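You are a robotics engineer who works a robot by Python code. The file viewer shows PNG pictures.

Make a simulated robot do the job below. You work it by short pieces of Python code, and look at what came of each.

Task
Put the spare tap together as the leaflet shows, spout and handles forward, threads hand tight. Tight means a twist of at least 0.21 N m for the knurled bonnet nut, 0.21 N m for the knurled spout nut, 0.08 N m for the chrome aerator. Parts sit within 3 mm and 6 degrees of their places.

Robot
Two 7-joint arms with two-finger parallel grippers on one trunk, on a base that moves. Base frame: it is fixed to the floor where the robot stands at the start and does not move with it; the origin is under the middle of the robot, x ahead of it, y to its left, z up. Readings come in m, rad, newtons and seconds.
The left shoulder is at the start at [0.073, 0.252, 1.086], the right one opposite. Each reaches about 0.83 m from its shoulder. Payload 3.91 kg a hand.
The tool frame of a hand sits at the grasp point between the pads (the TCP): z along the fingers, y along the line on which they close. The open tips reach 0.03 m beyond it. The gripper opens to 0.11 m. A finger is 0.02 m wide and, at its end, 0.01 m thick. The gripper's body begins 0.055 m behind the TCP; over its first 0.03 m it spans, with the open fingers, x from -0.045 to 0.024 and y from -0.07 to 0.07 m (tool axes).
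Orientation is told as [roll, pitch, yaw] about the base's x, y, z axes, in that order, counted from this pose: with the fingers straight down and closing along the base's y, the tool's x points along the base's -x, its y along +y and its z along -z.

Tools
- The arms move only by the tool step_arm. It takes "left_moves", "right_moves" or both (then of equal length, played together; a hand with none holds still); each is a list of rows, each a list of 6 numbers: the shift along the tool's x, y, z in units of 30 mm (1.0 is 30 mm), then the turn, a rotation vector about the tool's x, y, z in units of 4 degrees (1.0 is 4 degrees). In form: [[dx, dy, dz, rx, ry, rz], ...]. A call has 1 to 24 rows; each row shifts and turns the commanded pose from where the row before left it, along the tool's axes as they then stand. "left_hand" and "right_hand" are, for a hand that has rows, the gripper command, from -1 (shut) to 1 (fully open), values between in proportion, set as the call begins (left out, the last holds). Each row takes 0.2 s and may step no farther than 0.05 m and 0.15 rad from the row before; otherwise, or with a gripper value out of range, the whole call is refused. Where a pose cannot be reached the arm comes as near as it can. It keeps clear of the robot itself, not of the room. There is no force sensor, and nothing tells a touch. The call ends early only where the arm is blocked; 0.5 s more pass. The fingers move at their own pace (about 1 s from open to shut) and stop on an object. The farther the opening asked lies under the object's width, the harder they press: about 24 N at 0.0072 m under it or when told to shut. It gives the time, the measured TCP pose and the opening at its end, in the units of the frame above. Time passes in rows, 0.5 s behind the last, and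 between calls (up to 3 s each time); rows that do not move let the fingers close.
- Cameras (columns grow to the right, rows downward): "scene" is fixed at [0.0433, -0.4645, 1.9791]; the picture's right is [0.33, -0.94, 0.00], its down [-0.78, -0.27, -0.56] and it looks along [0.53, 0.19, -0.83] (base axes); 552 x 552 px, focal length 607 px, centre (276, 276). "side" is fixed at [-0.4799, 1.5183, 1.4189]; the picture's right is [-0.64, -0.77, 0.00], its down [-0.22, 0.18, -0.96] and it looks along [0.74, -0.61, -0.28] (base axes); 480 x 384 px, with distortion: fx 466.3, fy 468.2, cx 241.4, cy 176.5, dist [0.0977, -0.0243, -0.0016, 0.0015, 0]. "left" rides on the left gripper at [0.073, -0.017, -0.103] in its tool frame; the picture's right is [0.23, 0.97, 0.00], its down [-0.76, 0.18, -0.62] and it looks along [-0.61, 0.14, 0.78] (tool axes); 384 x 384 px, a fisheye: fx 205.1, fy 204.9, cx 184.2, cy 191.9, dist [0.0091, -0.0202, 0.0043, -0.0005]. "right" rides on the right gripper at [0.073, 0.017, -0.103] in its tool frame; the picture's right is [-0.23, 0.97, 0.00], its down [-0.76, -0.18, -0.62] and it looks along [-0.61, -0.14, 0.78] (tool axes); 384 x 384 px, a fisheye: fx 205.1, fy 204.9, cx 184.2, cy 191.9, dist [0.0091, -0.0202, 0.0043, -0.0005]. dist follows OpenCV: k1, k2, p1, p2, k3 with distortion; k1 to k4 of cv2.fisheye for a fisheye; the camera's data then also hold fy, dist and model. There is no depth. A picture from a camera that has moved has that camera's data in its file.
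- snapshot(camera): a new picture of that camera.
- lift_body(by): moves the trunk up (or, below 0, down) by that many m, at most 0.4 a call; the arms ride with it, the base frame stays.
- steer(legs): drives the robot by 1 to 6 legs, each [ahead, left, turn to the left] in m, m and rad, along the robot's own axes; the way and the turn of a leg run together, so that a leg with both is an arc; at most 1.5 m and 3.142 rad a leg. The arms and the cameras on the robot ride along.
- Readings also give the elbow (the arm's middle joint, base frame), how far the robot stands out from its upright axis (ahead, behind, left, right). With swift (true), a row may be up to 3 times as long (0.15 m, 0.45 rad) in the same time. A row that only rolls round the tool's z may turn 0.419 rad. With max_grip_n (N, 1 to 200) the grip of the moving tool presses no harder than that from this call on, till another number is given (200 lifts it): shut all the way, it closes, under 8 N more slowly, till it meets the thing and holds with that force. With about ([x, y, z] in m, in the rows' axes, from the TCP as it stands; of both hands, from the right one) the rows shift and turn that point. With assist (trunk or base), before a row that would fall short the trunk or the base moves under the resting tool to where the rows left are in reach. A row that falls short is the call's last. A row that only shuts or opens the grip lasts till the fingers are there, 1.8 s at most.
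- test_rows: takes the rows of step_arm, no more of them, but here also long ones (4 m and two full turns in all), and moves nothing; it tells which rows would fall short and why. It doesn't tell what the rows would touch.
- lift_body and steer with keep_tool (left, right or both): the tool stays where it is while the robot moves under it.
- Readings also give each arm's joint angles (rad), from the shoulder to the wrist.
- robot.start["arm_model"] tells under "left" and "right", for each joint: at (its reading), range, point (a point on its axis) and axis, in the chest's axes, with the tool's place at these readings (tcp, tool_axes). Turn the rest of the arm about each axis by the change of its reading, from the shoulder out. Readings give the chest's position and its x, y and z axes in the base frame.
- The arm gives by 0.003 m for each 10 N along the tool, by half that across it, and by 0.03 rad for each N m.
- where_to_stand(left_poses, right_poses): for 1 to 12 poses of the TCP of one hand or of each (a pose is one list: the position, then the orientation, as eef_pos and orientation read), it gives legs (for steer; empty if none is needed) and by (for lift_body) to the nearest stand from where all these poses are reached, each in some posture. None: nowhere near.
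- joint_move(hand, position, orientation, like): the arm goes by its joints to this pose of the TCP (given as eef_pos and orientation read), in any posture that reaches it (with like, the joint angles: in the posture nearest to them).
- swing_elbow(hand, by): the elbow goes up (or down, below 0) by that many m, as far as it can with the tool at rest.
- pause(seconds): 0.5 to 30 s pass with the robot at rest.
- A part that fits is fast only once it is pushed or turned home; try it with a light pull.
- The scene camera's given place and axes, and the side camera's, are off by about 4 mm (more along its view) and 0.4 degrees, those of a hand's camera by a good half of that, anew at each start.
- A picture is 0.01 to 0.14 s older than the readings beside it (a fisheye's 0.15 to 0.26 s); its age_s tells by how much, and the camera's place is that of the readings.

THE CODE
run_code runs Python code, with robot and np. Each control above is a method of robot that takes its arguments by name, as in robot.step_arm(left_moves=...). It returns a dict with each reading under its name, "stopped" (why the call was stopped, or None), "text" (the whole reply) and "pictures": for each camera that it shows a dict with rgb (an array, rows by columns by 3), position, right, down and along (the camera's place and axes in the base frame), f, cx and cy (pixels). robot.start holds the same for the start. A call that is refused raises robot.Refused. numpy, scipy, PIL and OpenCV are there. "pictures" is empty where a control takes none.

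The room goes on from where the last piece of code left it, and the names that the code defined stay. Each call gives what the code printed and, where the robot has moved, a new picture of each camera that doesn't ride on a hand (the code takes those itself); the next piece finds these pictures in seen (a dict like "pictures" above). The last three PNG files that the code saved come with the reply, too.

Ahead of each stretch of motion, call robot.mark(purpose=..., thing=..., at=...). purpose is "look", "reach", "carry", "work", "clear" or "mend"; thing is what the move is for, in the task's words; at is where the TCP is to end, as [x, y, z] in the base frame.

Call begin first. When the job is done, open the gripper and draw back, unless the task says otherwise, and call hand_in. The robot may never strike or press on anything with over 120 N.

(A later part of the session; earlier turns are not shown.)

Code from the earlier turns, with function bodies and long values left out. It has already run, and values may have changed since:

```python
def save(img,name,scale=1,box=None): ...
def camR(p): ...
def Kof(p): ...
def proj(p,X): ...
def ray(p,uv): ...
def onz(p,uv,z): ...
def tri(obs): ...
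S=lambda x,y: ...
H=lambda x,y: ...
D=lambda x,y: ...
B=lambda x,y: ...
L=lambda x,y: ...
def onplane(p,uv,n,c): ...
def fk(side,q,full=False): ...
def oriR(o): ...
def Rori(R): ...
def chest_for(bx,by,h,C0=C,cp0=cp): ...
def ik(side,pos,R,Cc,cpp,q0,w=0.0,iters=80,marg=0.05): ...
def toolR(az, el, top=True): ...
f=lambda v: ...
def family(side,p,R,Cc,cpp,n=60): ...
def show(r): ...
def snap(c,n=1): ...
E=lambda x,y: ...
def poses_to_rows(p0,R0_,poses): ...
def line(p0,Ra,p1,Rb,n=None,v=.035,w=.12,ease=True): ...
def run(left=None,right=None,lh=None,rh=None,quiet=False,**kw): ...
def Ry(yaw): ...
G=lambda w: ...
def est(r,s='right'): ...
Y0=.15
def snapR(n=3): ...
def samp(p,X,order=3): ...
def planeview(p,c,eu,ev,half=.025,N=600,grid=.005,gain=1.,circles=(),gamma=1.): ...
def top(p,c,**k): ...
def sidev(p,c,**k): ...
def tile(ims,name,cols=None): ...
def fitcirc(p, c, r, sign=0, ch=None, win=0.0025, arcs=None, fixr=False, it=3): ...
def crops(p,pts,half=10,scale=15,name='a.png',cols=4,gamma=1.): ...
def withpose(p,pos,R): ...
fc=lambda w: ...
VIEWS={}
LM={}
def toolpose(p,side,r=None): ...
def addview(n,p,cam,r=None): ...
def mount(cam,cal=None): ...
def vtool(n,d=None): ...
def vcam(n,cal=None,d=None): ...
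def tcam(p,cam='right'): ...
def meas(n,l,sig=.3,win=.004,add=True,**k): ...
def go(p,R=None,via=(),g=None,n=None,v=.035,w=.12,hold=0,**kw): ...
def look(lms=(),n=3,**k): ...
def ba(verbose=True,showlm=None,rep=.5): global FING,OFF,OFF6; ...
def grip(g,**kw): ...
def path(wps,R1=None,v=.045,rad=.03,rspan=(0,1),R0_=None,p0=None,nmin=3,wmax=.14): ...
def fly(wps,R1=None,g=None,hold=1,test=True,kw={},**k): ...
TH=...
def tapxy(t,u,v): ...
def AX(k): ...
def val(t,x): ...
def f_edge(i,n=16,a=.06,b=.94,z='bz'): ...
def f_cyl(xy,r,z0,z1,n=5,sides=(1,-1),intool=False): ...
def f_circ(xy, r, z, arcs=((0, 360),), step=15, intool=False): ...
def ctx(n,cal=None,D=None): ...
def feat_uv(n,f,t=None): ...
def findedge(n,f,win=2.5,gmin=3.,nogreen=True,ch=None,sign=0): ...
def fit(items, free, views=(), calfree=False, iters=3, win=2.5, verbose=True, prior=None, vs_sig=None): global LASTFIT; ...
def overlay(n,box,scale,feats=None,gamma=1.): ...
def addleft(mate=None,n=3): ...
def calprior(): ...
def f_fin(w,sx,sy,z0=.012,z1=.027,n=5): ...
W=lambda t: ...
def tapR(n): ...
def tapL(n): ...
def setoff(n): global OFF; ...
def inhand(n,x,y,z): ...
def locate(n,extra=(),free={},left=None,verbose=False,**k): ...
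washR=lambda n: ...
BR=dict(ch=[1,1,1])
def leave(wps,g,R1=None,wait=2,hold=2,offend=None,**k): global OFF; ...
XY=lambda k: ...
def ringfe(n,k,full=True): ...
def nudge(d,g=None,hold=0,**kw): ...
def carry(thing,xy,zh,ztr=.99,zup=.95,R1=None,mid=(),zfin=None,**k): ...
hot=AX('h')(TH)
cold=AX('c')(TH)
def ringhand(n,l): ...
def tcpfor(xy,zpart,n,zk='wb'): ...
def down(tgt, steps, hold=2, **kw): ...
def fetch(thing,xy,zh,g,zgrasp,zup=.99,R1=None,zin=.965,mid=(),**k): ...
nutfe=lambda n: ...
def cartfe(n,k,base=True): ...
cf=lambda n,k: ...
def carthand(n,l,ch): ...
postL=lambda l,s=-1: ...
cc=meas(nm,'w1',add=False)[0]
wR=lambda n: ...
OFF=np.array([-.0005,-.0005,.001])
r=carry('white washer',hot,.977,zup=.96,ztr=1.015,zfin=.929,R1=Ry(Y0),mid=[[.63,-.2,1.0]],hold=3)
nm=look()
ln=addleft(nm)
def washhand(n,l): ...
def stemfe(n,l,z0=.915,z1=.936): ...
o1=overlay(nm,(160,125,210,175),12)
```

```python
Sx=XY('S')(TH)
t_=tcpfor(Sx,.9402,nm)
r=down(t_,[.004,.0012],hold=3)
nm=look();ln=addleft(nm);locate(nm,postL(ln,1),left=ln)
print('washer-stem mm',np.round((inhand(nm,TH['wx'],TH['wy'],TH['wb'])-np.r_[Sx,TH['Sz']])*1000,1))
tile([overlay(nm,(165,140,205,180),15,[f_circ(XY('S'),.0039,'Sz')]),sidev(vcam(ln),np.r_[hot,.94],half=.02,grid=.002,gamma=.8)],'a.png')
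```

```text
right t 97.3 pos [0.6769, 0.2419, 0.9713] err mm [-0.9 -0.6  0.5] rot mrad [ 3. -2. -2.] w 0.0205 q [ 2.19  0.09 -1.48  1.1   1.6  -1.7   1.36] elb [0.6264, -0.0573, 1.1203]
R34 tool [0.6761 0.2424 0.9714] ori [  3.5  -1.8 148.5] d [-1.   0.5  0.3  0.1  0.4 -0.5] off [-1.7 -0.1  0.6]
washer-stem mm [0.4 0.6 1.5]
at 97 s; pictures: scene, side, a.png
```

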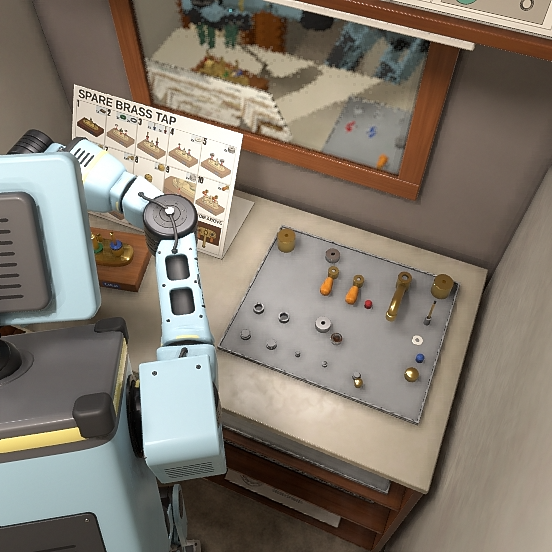

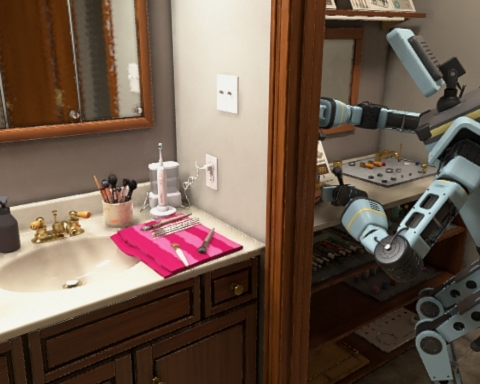

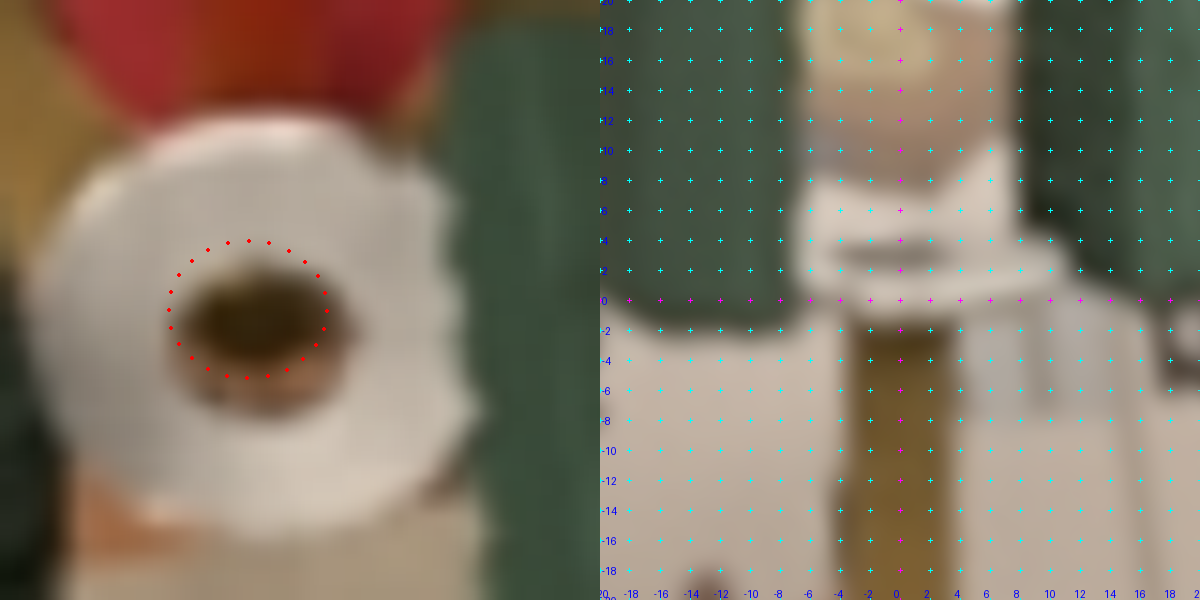

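```python
t_=tcpfor(Sx,.9402,nm)+[-.0001,0,0]
r=down(t_,[.0008,-.001,-.003,-.006],hold=2)
nm=look();ln=addleft(nm);locate(nm,postL(ln,1),left=ln)
print('washer-stem mm',np.round((inhand(nm,TH['wx'],TH['wy'],TH['wb'])-np.r_[Sx,TH['Sz']])*1000,1))
tile([overlay(nm,(165,140,205,180),15,[i[1] for i in washhand(nm,ln)]),sidev(vcam(ln),np.r_[hot,.94],half=.02,grid=.002,gamma=.8)],'a.png')
```

```text
right t 98.6 pos [0.6755, 0.2412, 0.9632] err mm [-1.8 -0.7 -0.1] rot mrad [ 3. -2. -2.] w 0.0205 q [ 2.18  0.1  -1.48  1.11  1.59 -1.69  1.36] elb [0.6284, -0.0625, 1.1152]
R35 tool [0.6758 0.2416 0.9639] ori [  3.6  -1.5 149. ] d [ 0.4  0.   1.1 -0.2 -0.3  0.4] off [-1.5 -0.3  0.7]
washer-stem mm [ 0.2 -0.2 -6. ]
at 99 s; pictures: scene, side, a.png
```

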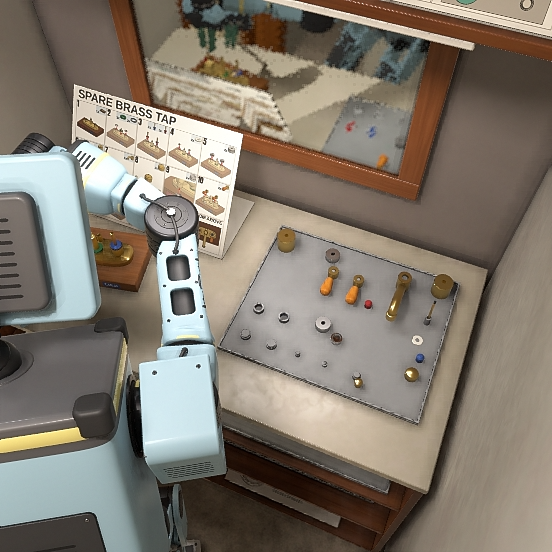

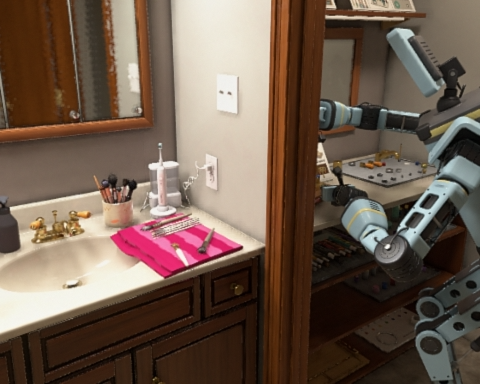

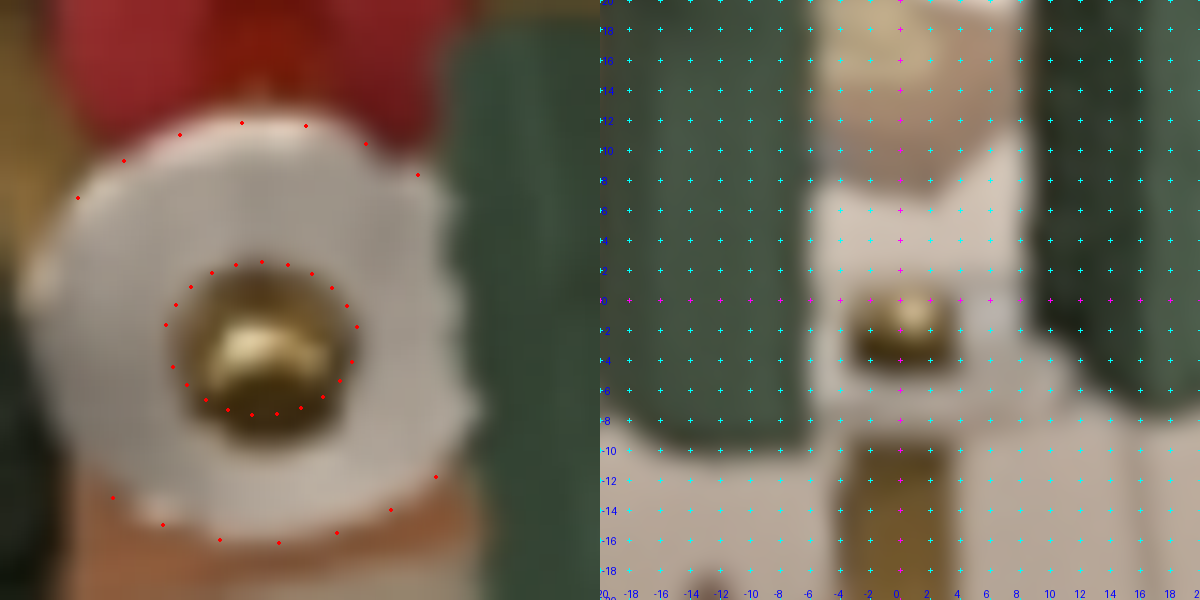

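```python
t_=tcpfor(Sx,.899,nm)
r=down(t_,[.029,.019,.010,.004,.001,-.0005],hold=2)
nm=look();ln=addleft(nm);locate(nm,postL(ln,1),left=ln)
e=inhand(nm,TH['wx'],TH['wy'],TH['wb'])-np.r_[Sx,.899];print('washer-flange mm',np.round(e*1000,1))
ia=sidev(vcam(ln),np.r_[hot,.905],half=.025,gamma=.8)
assert e[2]<.0015
OFF=np.array([-.0015,-.0003,.0007]);OFFT=np.array([-.0015,-.0004,.0006]);OFFM=np.array([-.0008,-.0005,.0003])
w2=LM['w2'][:2]
r=fetch('white washer',w2+[-.002,0],.880,G(.032),.857,zup=1.005,zin=.975,R1=Ry(-.1),mid=[[.68,-.2,1.0]],hold=3)
nm=look(['w2']);save(VIEWS[nm]['p']['rgb'],'a.png',3)
ln=addleft(None);fit(tapL(ln),{},[ln],verbose=False);tile([ia,sidev(vcam(ln),np.r_[hot,.905],half=.025,gamma=.8)],'b.png')
```

```text
right t 100.3 pos [0.6753, 0.2417, 0.9303] err mm [-1.8 -0.4  2.8] rot mrad [ 3. -3. -2.] w 0.0205 q [ 2.12  0.1  -1.5   1.13  1.55 -1.64  1.38] elb [0.6311, -0.0614, 1.0956]
R36 tool [0.6754 0.242  0.9295] ori [  3.1  -2.4 148.5] d [ 0.1  0.5  0.4 -0.1 -0.1  0.5] off [-1.7 -0.1  2. ]
washer-flange mm [-0.2  0.2  0.9]
right t 106.3 pos [0.7214, -0.5469, 0.9137] err mm [ 2.4 -0.  -0.8] rot mrad [-3. -2.  6.] w 0.0315 q [ 2.1   1.92 -1.52  1.52  1.57 -1.61  0.18] elb [0.4105, -0.5431, 1.091]
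right t 107.4 pos [0.7207, -0.5471, 0.8796] err mm [ 1.7 -0.2 -0.1] rot mrad [0. 0. 7.] w 0.0315 q [ 2.08  1.92 -1.61  1.52  1.58 -1.5   0.18] elb [0.4119, -0.5461, 1.089]
R37 w2 [ 0.7194 -0.5484  0.8292] 0.0114 0.11 d [-0.8 -1. ]
at 107 s; pictures: scene, side, a.png, b.png
```

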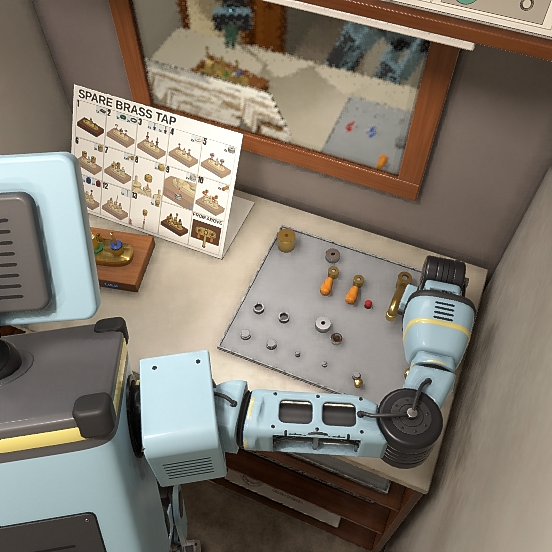

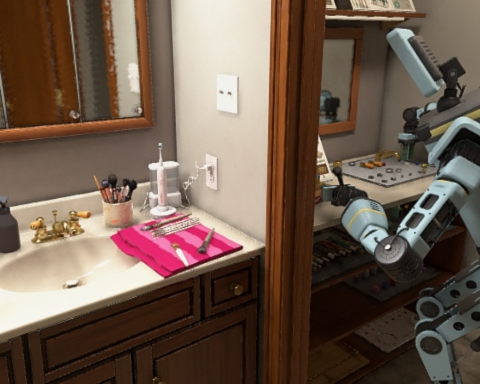

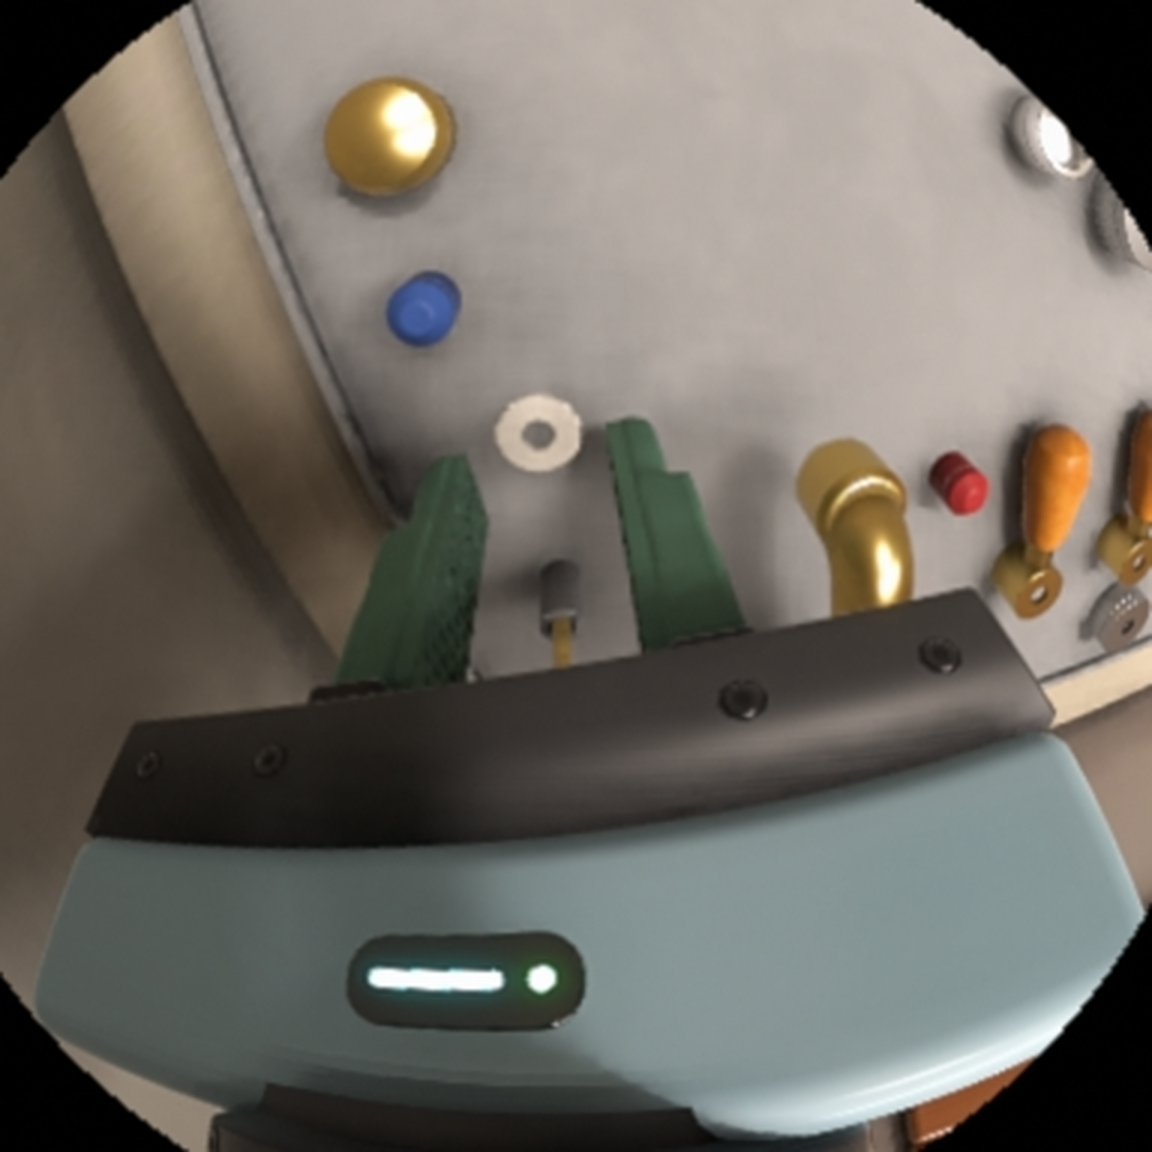

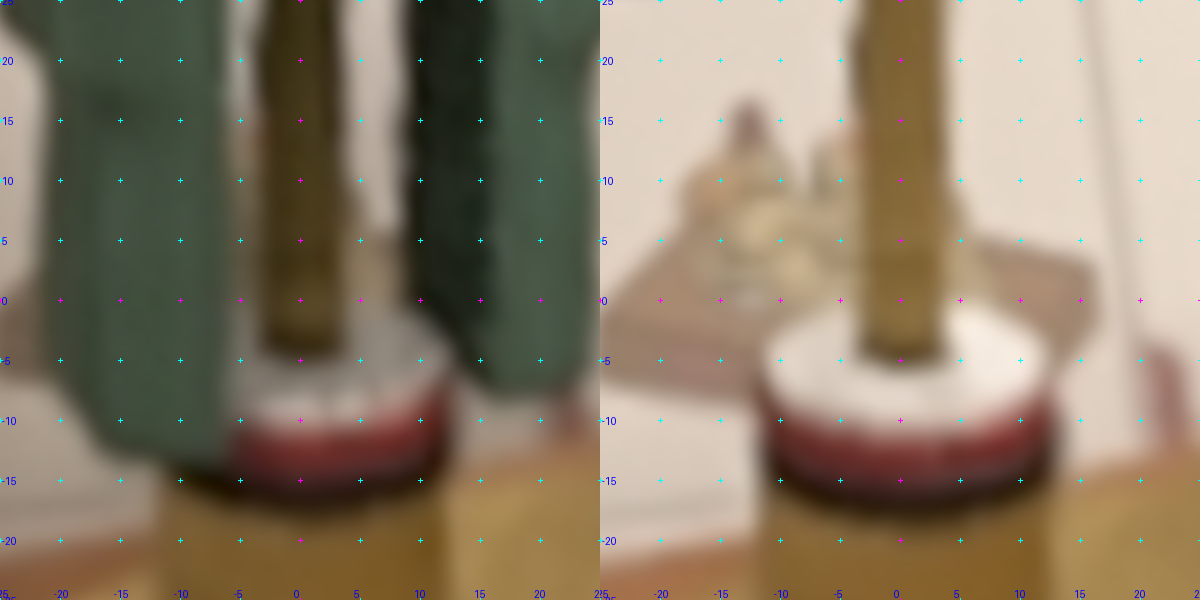

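```python
setoff(nm);print(OFF);OFF[2]=0;OFF[0]-=.0003
cc=meas(nm,'w2',add=False)[0]
r=go([cc[0]-.0012,cc[1],.8570],n=3,hold=2)
nm=look();TH.update(wx=-.001,wy=0,wr=.0113,wi=.0045,wt=.028,wb=.030)
fit(wR(nm),dict(wx=.002,wy=.002,wr=.0005));o1=overlay(nm,(155,125,215,185),10)
assert abs(TH['wy'])<.002 and abs(TH['wx'])<.004
r=nudge([0,0,0],g=-1,hold=4,max_grip_n=9)
nm=look();tile([o1,overlay(nm,(155,125,215,185),10,[i[1] for i in wR(nm)])],'a.png')
```

```text
[ 0.0017 -0.0002 -0.0003]
right t 108.5 pos [0.7172, -0.5473, 0.8585] err mm [0.4 0.9 1.5] rot mrad [0. 0. 7.] w 0.0316 q [ 2.09  1.93 -1.69  1.52  1.58 -1.44  0.18] elb [0.4105, -0.5435, 1.0817]
 R38:11/0.14 R38:11/0.31
{'wx': '-2.2±0.1', 'wy': '-0.6±0.1', 'wr': '11.3±0.0'}
right t 110.9 pos [0.7169, -0.5472, 0.8585] err mm [0.1 1.  1.5] rot mrad [ 1. -0. -1.] w 0.0207 q [ 2.09  1.93 -1.68  1.52  1.58 -1.44  0.19] elb [0.4119, -0.5451, 1.0859]
at 111 s; pictures: scene, side, a.png
```

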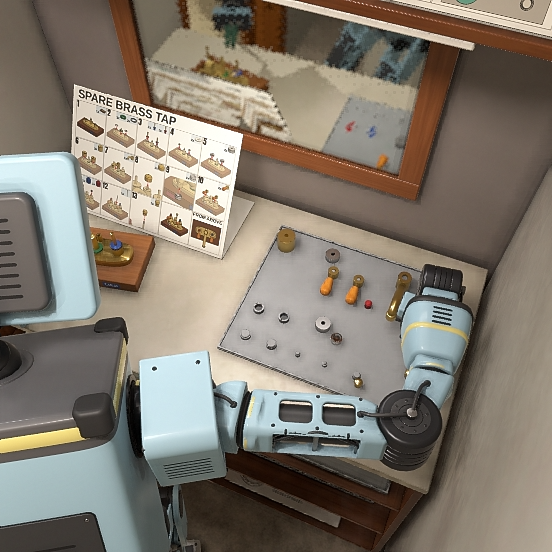

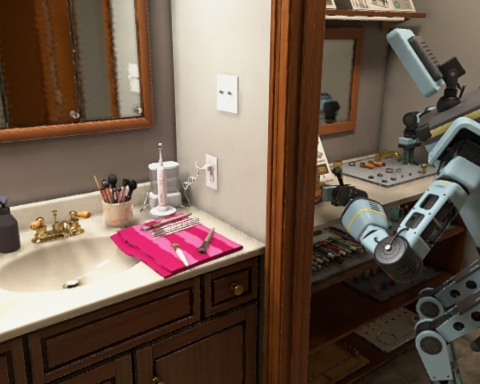

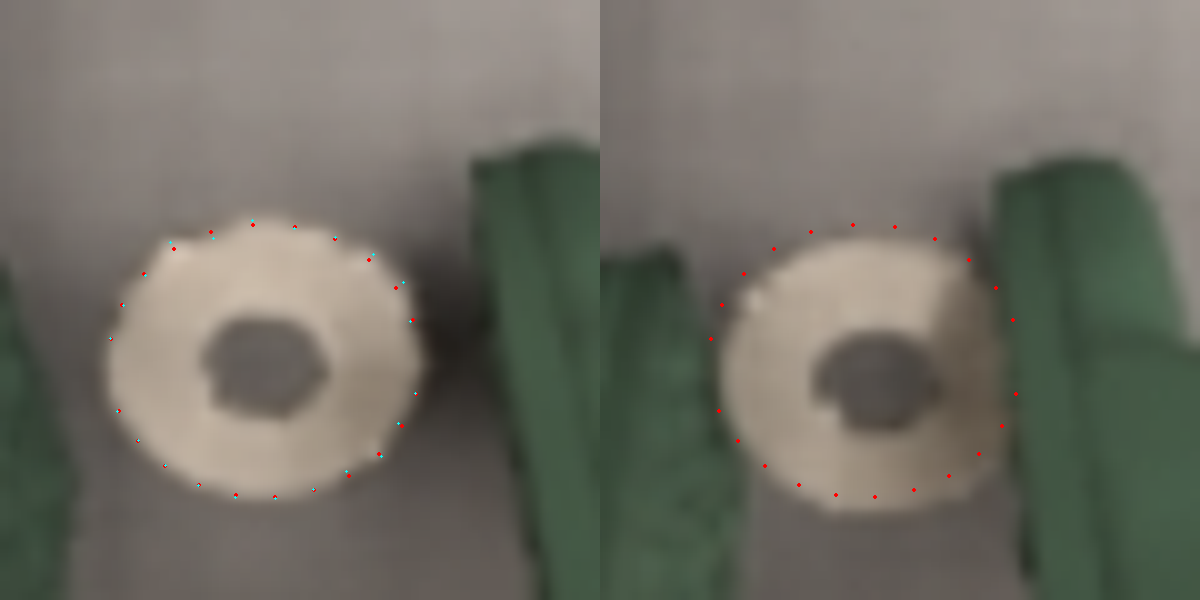

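```python
TH.update(wx=-.0034,wy=0,wt=.0282,wb=.0297,wr=.0113,wi=.0047)
fit(washhand(nm,None),dict(wx=.002,wy=.0005))
OFF=np.array([.0005,.0005,.0005])
xy=cold-(Ry(Y0)@[TH['wx'],TH['wy'],0])[:2]
r=carry('white washer',xy,.9735,zup=.985,ztr=1.01,zfin=.929,R1=Ry(Y0),mid=[[.68,-.2,1.0]],hold=3)
nm=look();ln=addleft(nm);locate(nm,postL(ln,-1),left=ln)
fit(washhand(nm,ln),dict(wx=.002,wy=.0005));TH.update(Sx=cold[0],Sy=cold[1])
fit(stemfe(nm,ln,z1=.934),dict(Sx=.0004,Sy=.0004));print(XY('S')(TH)-cold);Sx=XY('S')(TH)
print('washer-stem mm',np.round((inhand(nm,TH['wx'],TH['wy'],TH['wb'])-np.r_[Sx,TH['Sz']])*1000,1))
tile([overlay(nm,(165,135,205,175),15,[f_circ(XY('S'),.0039,'Sz'),f_circ(W,'wi','wt',intool=True)]),sidev(vcam(ln),np.r_[cold,.94],half=.02,grid=.002,gamma=.8)],'a.png')
```

```text
R39:7/0.34 R39:6/0.21 R39:11/0.12 R39:10/0.37
{'wx': '-4.1±0.1', 'wy': '-0.1±0.1'}
right t 115.8 pos [0.6917, 0.1424, 0.9715] err mm [-0.6  1.5 -1.4] rot mrad [-4. -2. -4.] w 0.0207 q [ 2.19  0.41 -1.46  1.48  1.63 -1.72  1.43] elb [0.6599, -0.1598, 1.1151]
R40 tool [0.6923 0.1416 0.9721] ori [ -2.9   0.7 146.7] d [ 0.2 -0.2  1.4  0.3 -0.2 -0. ] off [-0.   0.7 -0.8]
 R40:7/0.20 R40:6/0.65 R40:11/0.24 R40:10/0.40
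{'wx': '-4.0±0.1', 'wy': '-0.0±0.1'}
 L40:11/0.21 R40:0/0.00
{'Sx': '694.8±0.3', 'Sy': '140.7±0.2'}
[-0.0001 -0.0003]
washer-stem mm [1.5 1.3 2.2]
at 116 s; pictures: scene, side, a.png
```

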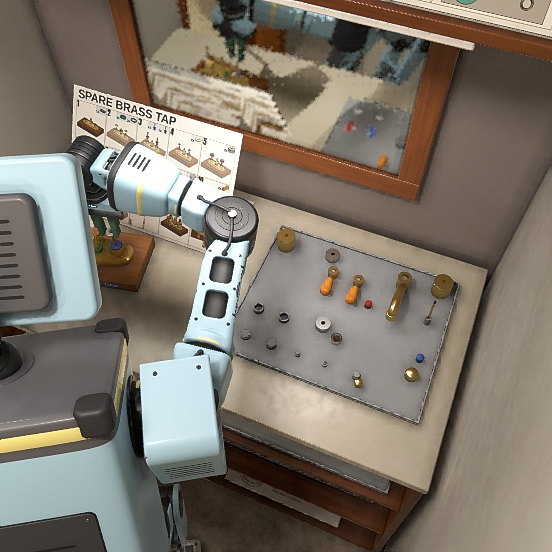

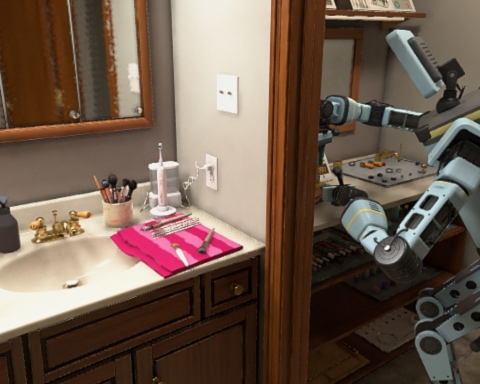

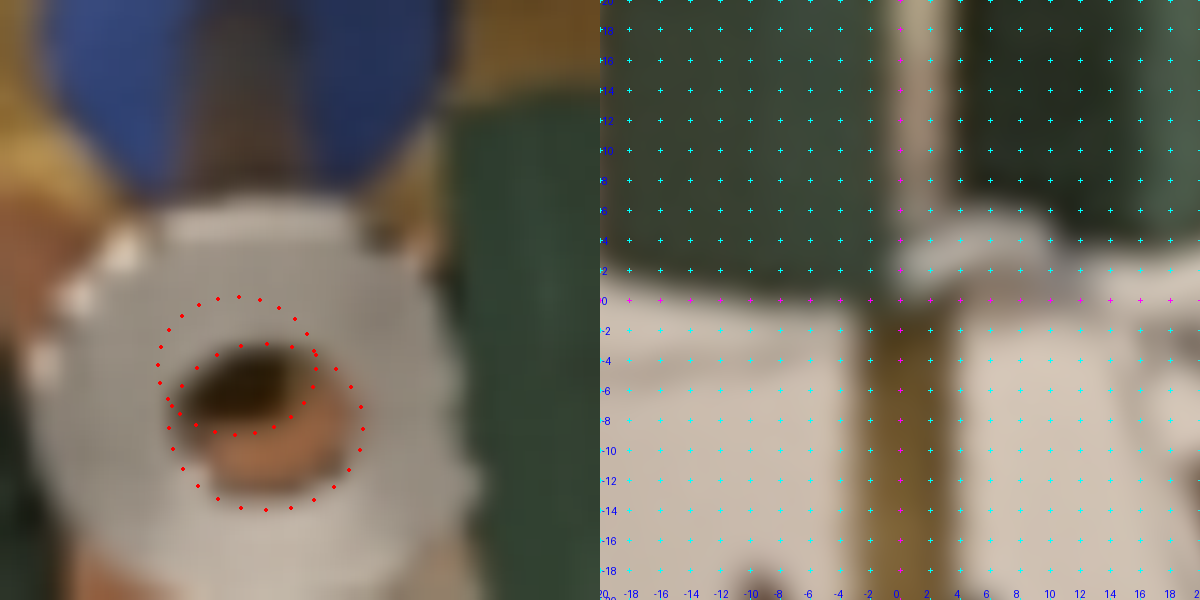

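```python
t_=tcpfor(Sx,.9402,nm)
r=down(t_,[.0015],hold=3)
nm=look();ln=addleft(nm);locate(nm,postL(ln,-1),left=ln)
e=inhand(nm,TH['wx'],TH['wy'],TH['wb'])-np.r_[Sx,TH['Sz']];print('washer-stem mm',np.round(e*1000,1))
o1=overlay(nm,(165,135,205,175),15,[f_circ(XY('S'),.0039,'Sz'),f_circ(W,'wi','wt',intool=True)])
assert np.abs(e[:2]).max()<.001
r=down(tcpfor(Sx,.9402,nm),[.0005,-.001,-.003,-.006],hold=2)
nm=look();ln=addleft(nm);locate(nm,postL(ln,-1),left=ln)
print('washer-stem mm',np.round((inhand(nm,TH['wx'],TH['wy'],TH['wb'])-np.r_[Sx,TH['Sz']])*1000,1))
tile([o1,overlay(nm,(165,135,205,175),15,[i[1] for i in washhand(nm,ln)])],'a.png')
```

```text
right t 116.7 pos [0.691, 0.1406, 0.9729] err mm [0.2 1.  0.7] rot mrad [-4. -2. -4.] w 0.0207 q [ 2.19  0.42 -1.46  1.49  1.63 -1.72  1.43] elb [0.6623, -0.1628, 1.1156]
R41 tool [0.6915 0.1401 0.9725] ori [ -3.4   0.1 146.5] d [-0.1 -0.4  0.3 -0.2 -0.4  0.9] off [0.6 0.6 0.3]
washer-stem mm [ 0.7 -0.1  2.6]
right t 118.0 pos [0.6896, 0.1397, 0.9632] err mm [-0.5  0.  -0.4] rot mrad [-4. -2. -4.] w 0.0207 q [ 2.17  0.42 -1.46  1.5   1.62 -1.71  1.44] elb [0.663, -0.1654, 1.1081]
R42 tool [0.69   0.14   0.9637] ori [ -3.3   0.  146.6] d [-0.1  0.1  0.3  0.2  0.   1.2] off [-0.2  0.3  0.1]
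washer-stem mm [-0.8 -0.3 -6.2]
at 118 s; pictures: scene, side, a.png
```

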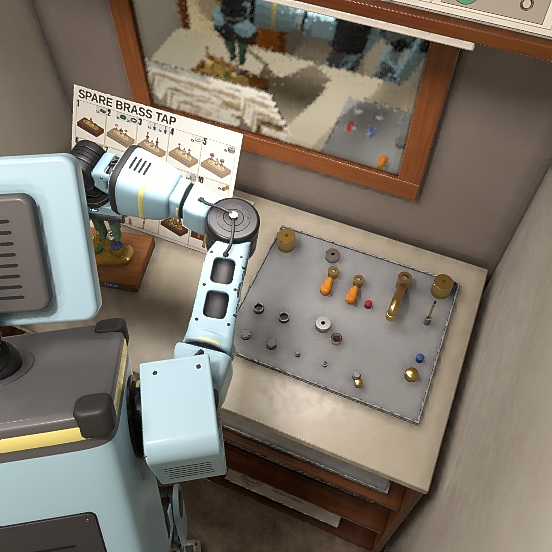

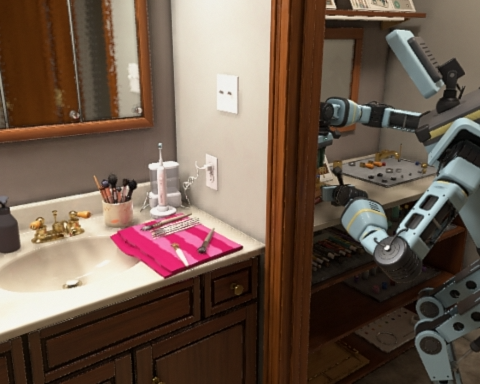

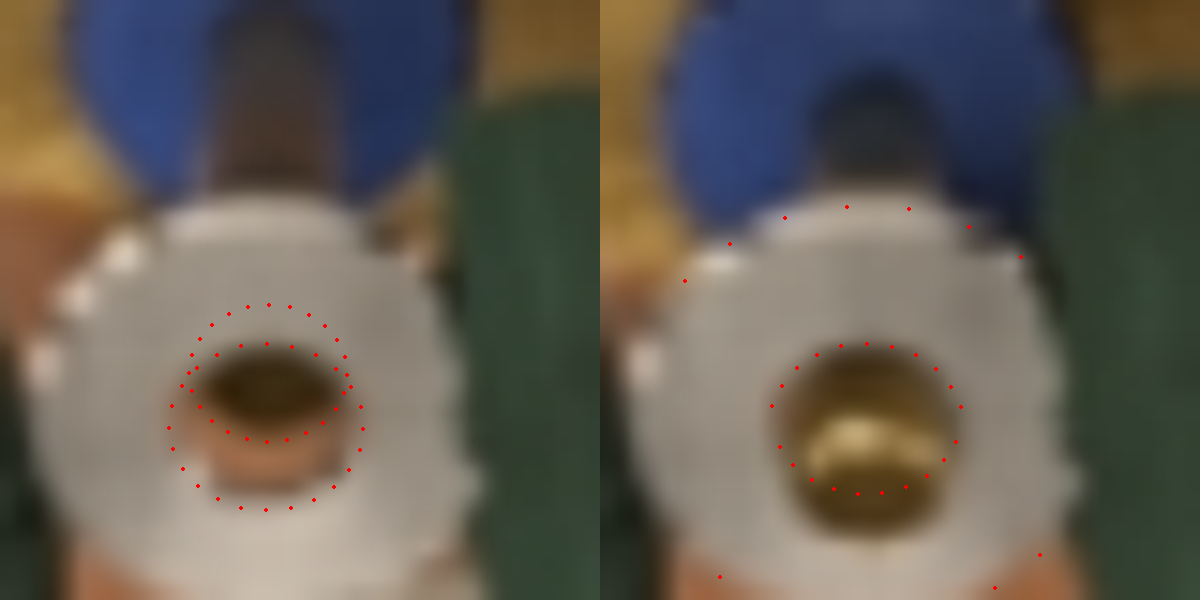

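```python
OFF=np.array([-.0001,.0004,.0002])
r=down(tcpfor(Sx,.899,nm),[.029,.019,.010,.004,.001,-.0002],hold=2)
nm=look();ln=addleft(nm);locate(nm,postL(ln,-1),left=ln)
e=inhand(nm,TH['wx'],TH['wy'],TH['wb'])-np.r_[Sx,.899];print('washer-flange mm',np.round(e*1000,1))
assert e[2]<.0015
def scenefind(xy,z,r,sign=0,ch=None,win=.004):
    s=snap('scene',2);addview('stmp',s,'scene');cc,rr,e=fitcirc(vcam('stmp'),np.r_[xy,z],r,sign,ch,win=win);print('scene',cc,round(rr,4),round(e,2));return cc[:2]
n1=scenefind([.6807,-.348],.8442,.0044,1)
OFF=np.array([-.0001,.0004,.0002]);OFFM=np.array([0,-.0003,.0003])
r=fetch('bonnet nut',n1,.892,G(.044),.860,zup=1.005,zin=.97,R1=Ry(.85),hold=3)
nm=look();save(VIEWS[nm]['p']['rgb'],'a.png',3)
ln=addleft(None);fit(tapL(ln),{},[ln],verbose=False);tile([sidev(vcam(ln),np.r_[q,.905],half=.025,gamma=.8) for q in(hot,cold)],'b.png')
```

```text
right t 119.7 pos [0.691, 0.14, 0.9298] err mm [0.1 0.1 1.5] rot mrad [-2. -3. -4.] w 0.0207 q [ 2.12  0.43 -1.48  1.51  1.57 -1.67  1.44] elb [0.666, -0.165, 1.089]
R43 tool [0.6915 0.14   0.9297] ori [ -2.2  -1.1 146.8] d [ 0.2 -0.6  0.5 -0.2  0.1  1. ] off [0.6 0.2 1.4]
washer-flange mm [ 0.7 -0.2  1. ]
scene [ 0.6859 -0.3466  0.8442] 0.0043 0.11
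right t 124.5 pos [0.687, -0.3456, 0.892] err mm [1.1 0.7 0.3] rot mrad [2. 1. 4.] w 0.0438 q [ 2.03  1.83 -1.51  2.09  1.58 -1.55 -0.1 ] elb [0.4421, -0.5358, 1.0898]
at 125 s; pictures: scene, side, a.png, b.png
```

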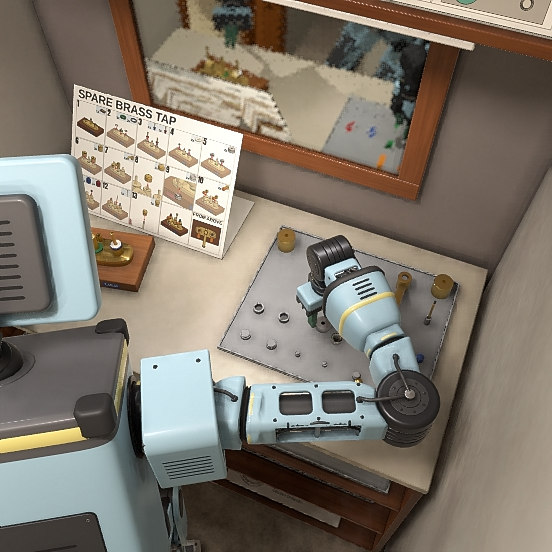

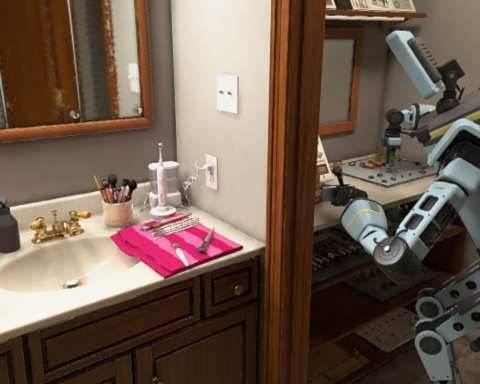

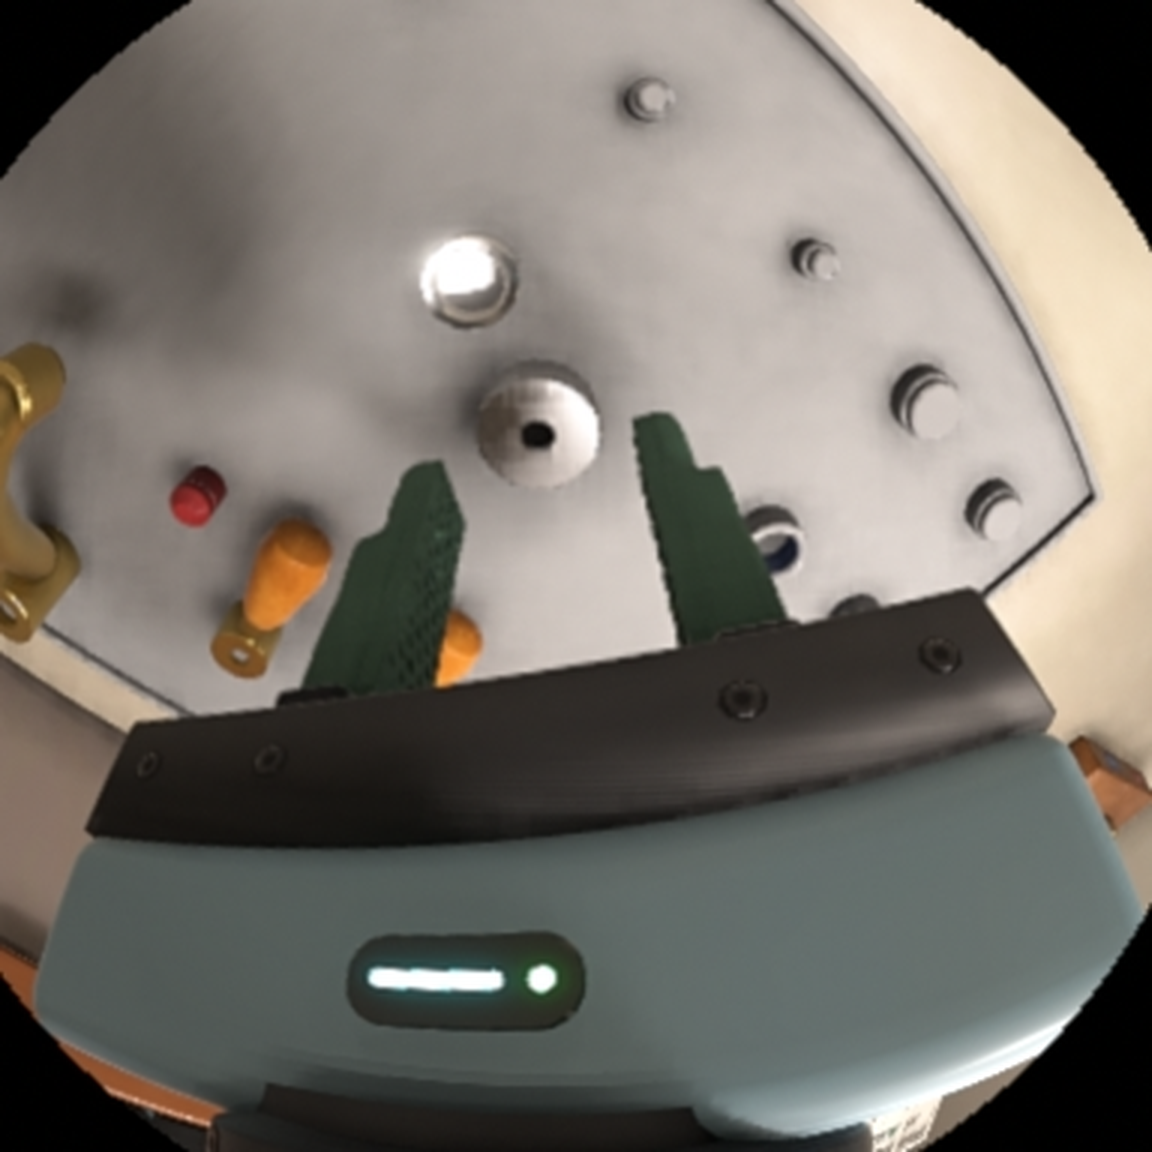

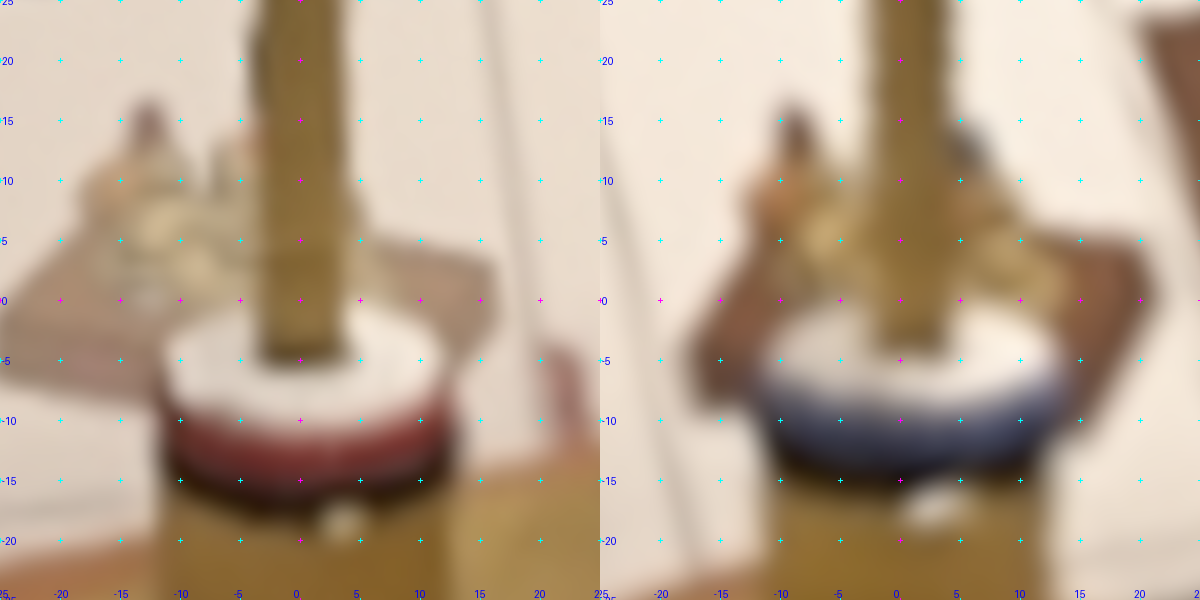

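```python
TH.update(Nx=n1[0],Ny=n1[1],nr=.016,nh=.0046,nz=.8442)
nutw=lambda n:[(n,f_circ(XY('N'),'nh','nz',[(-75,75)]),.15,BR),(n,f_circ(XY('N'),'nr','nz',[(110,250)]),.3,BR),(n,f_circ(XY('N'),'nr','mz',[(-60,60)]),.3,BR)]
fit(nutw(nm),dict(Nx=.002,Ny=.002,nr=.001,nh=.0003,nz=.0007));o1=overlay(nm,(150,115,210,175),10)
setoff(nm);print(OFF);OFF=.5*(OFF+[.0003,0,.0003])
r=go([TH['Nx'],TH['Ny'],.8597],n=3,hold=3)
nm=look();fit(nutw(nm),dict(Nx=.002,Ny=.002),verbose=False);e=vtool(nm)[0]-[TH['Nx'],TH['Ny'],.8597];print(e)
tile([o1,overlay(nm,(150,125,210,185),10)],'a.png')
```

```text
R44:11/0.06 R44:10/0.34 R44:9/0.10
{'Nx': '686.1±0.2', 'Ny': '-348.5±0.1', 'nr': '16.0±0.2', 'nh': '4.4±0.1', 'nz': '844.2±0.5'}
[ 0.0008  0.0004 -0.001 ]
right t 125.8 pos [0.6865, -0.3471, 0.8606] err mm [1.  1.6 0.6] rot mrad [2. 1. 4.] w 0.0438 q [ 1.98  1.83 -1.57  2.08  1.54 -1.44 -0.1 ] elb [0.4429, -0.5346, 1.0908]
[0.0001 0.     0.0005]
at 126 s; pictures: scene, side, a.png
```

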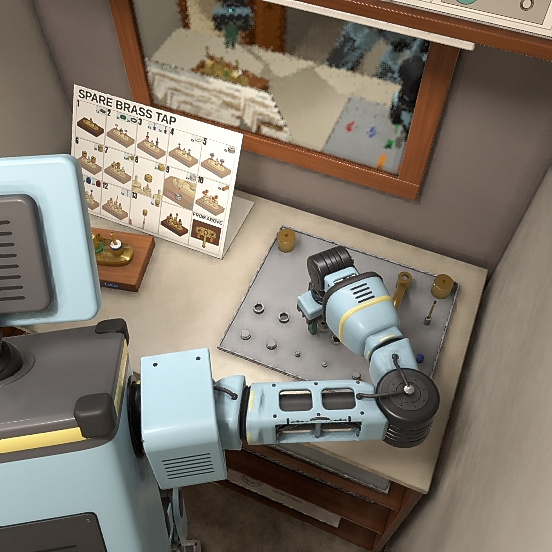

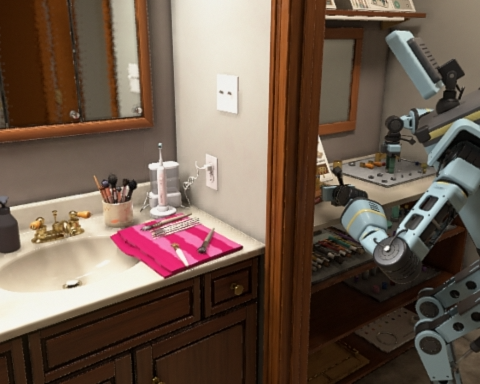

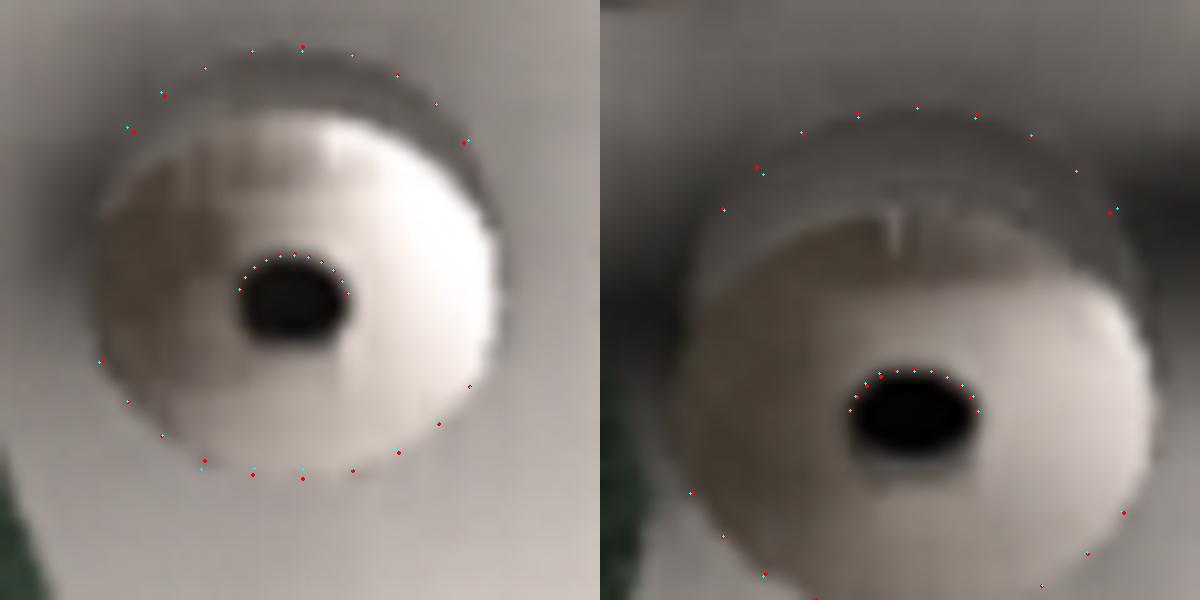

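```python
r=nudge([0,0,0],g=-1,hold=3,max_grip_n=16)
assert .029<r['right_width']<.034
OFF=np.array([.0005,.0005,.0004]);OFFT=np.array([-.001,-.0003,.0006])
r=carry('bonnet nut',hot,.964,zup=.96,ztr=1.02,zfin=.92,R1=Ry(3.15),mid=[[.68,-.1,1.0]],hold=3,rspan=(.08,.9),wmax=.148)
nm=look();ln=addleft(nm);locate(nm,postL(ln,1),left=ln,verbose=True)
TH.update(wx=0,wy=0,wr=.016,wi=.0044,wt=.0158,wb=.0325)
nuthand=lambda n:[(n,f_circ(W,'wi','wt',[(-75,75)],intool=True),.15,BR),(n,f_circ(W,'wr','wt',[(130,230)],intool=True),.3,BR),(n,f_circ(W,'wr','wb',[(-45,45)],intool=True),.4,BR)]
overlay(nm,(40,20,340,240),4).save('a.png')
tile([overlay(nm,(155,130,215,190),10,[i[1] for i in nuthand(nm)]+[f_circ(AX('h'),.0039,'Sz')]),sidev(vcam(ln),np.r_[hot,.935],half=.025,grid=.005,gamma=.8)],'b.png')
```

```text
right t 127.4 pos [0.6864, -0.347, 0.8607] err mm [0.9 1.7 0.7] rot mrad [2. 1. 4.] w 0.0321 q [ 1.98  1.83 -1.57  2.09  1.54 -1.44 -0.1 ] elb [0.4429, -0.5346, 1.0908]
right t 132.3 pos [0.6788, 0.2434, 0.9622] err mm [-1.6  0.8 -1.2] rot mrad [3. 0. 0.] w 0.0321 q [ 2.18  0.09 -1.47  1.08  1.58 -1.7  -1.66] elb [0.6287, -0.059, 1.1155]
right t 132.6 pos [0.6787, 0.2433, 0.9623] err mm [-1.7  0.7 -1.1] rot mrad [3. 0. 0.] w 0.0321 q [ 2.18  0.09 -1.47  1.08  1.58 -1.7  -1.66] elb [0.6287, -0.059, 1.1155]
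 R46:9/0.21 R46:10/0.03 R46:16/0.10 R46:16/0.09 L46:6/0.57 L46:5/0.36 L46:10/0.31 L46:4/0.41 L46:10/0.11 L46:5/0.12
{}
R46 [-0.1  0.1  1.  -0.3  0.5  0.6]
L46 [-0.1  0.  -0.1  1.   0.  -0.4]
R46 tool [0.6799 0.2432 0.9632] ori [   -2.      0.1 -3131.9] d [-0.1  0.1  1.  -0.3  0.5  0.6] off [-0.5  0.7 -0.2]
at 133 s; pictures: scene, side, a.png, b.png
```

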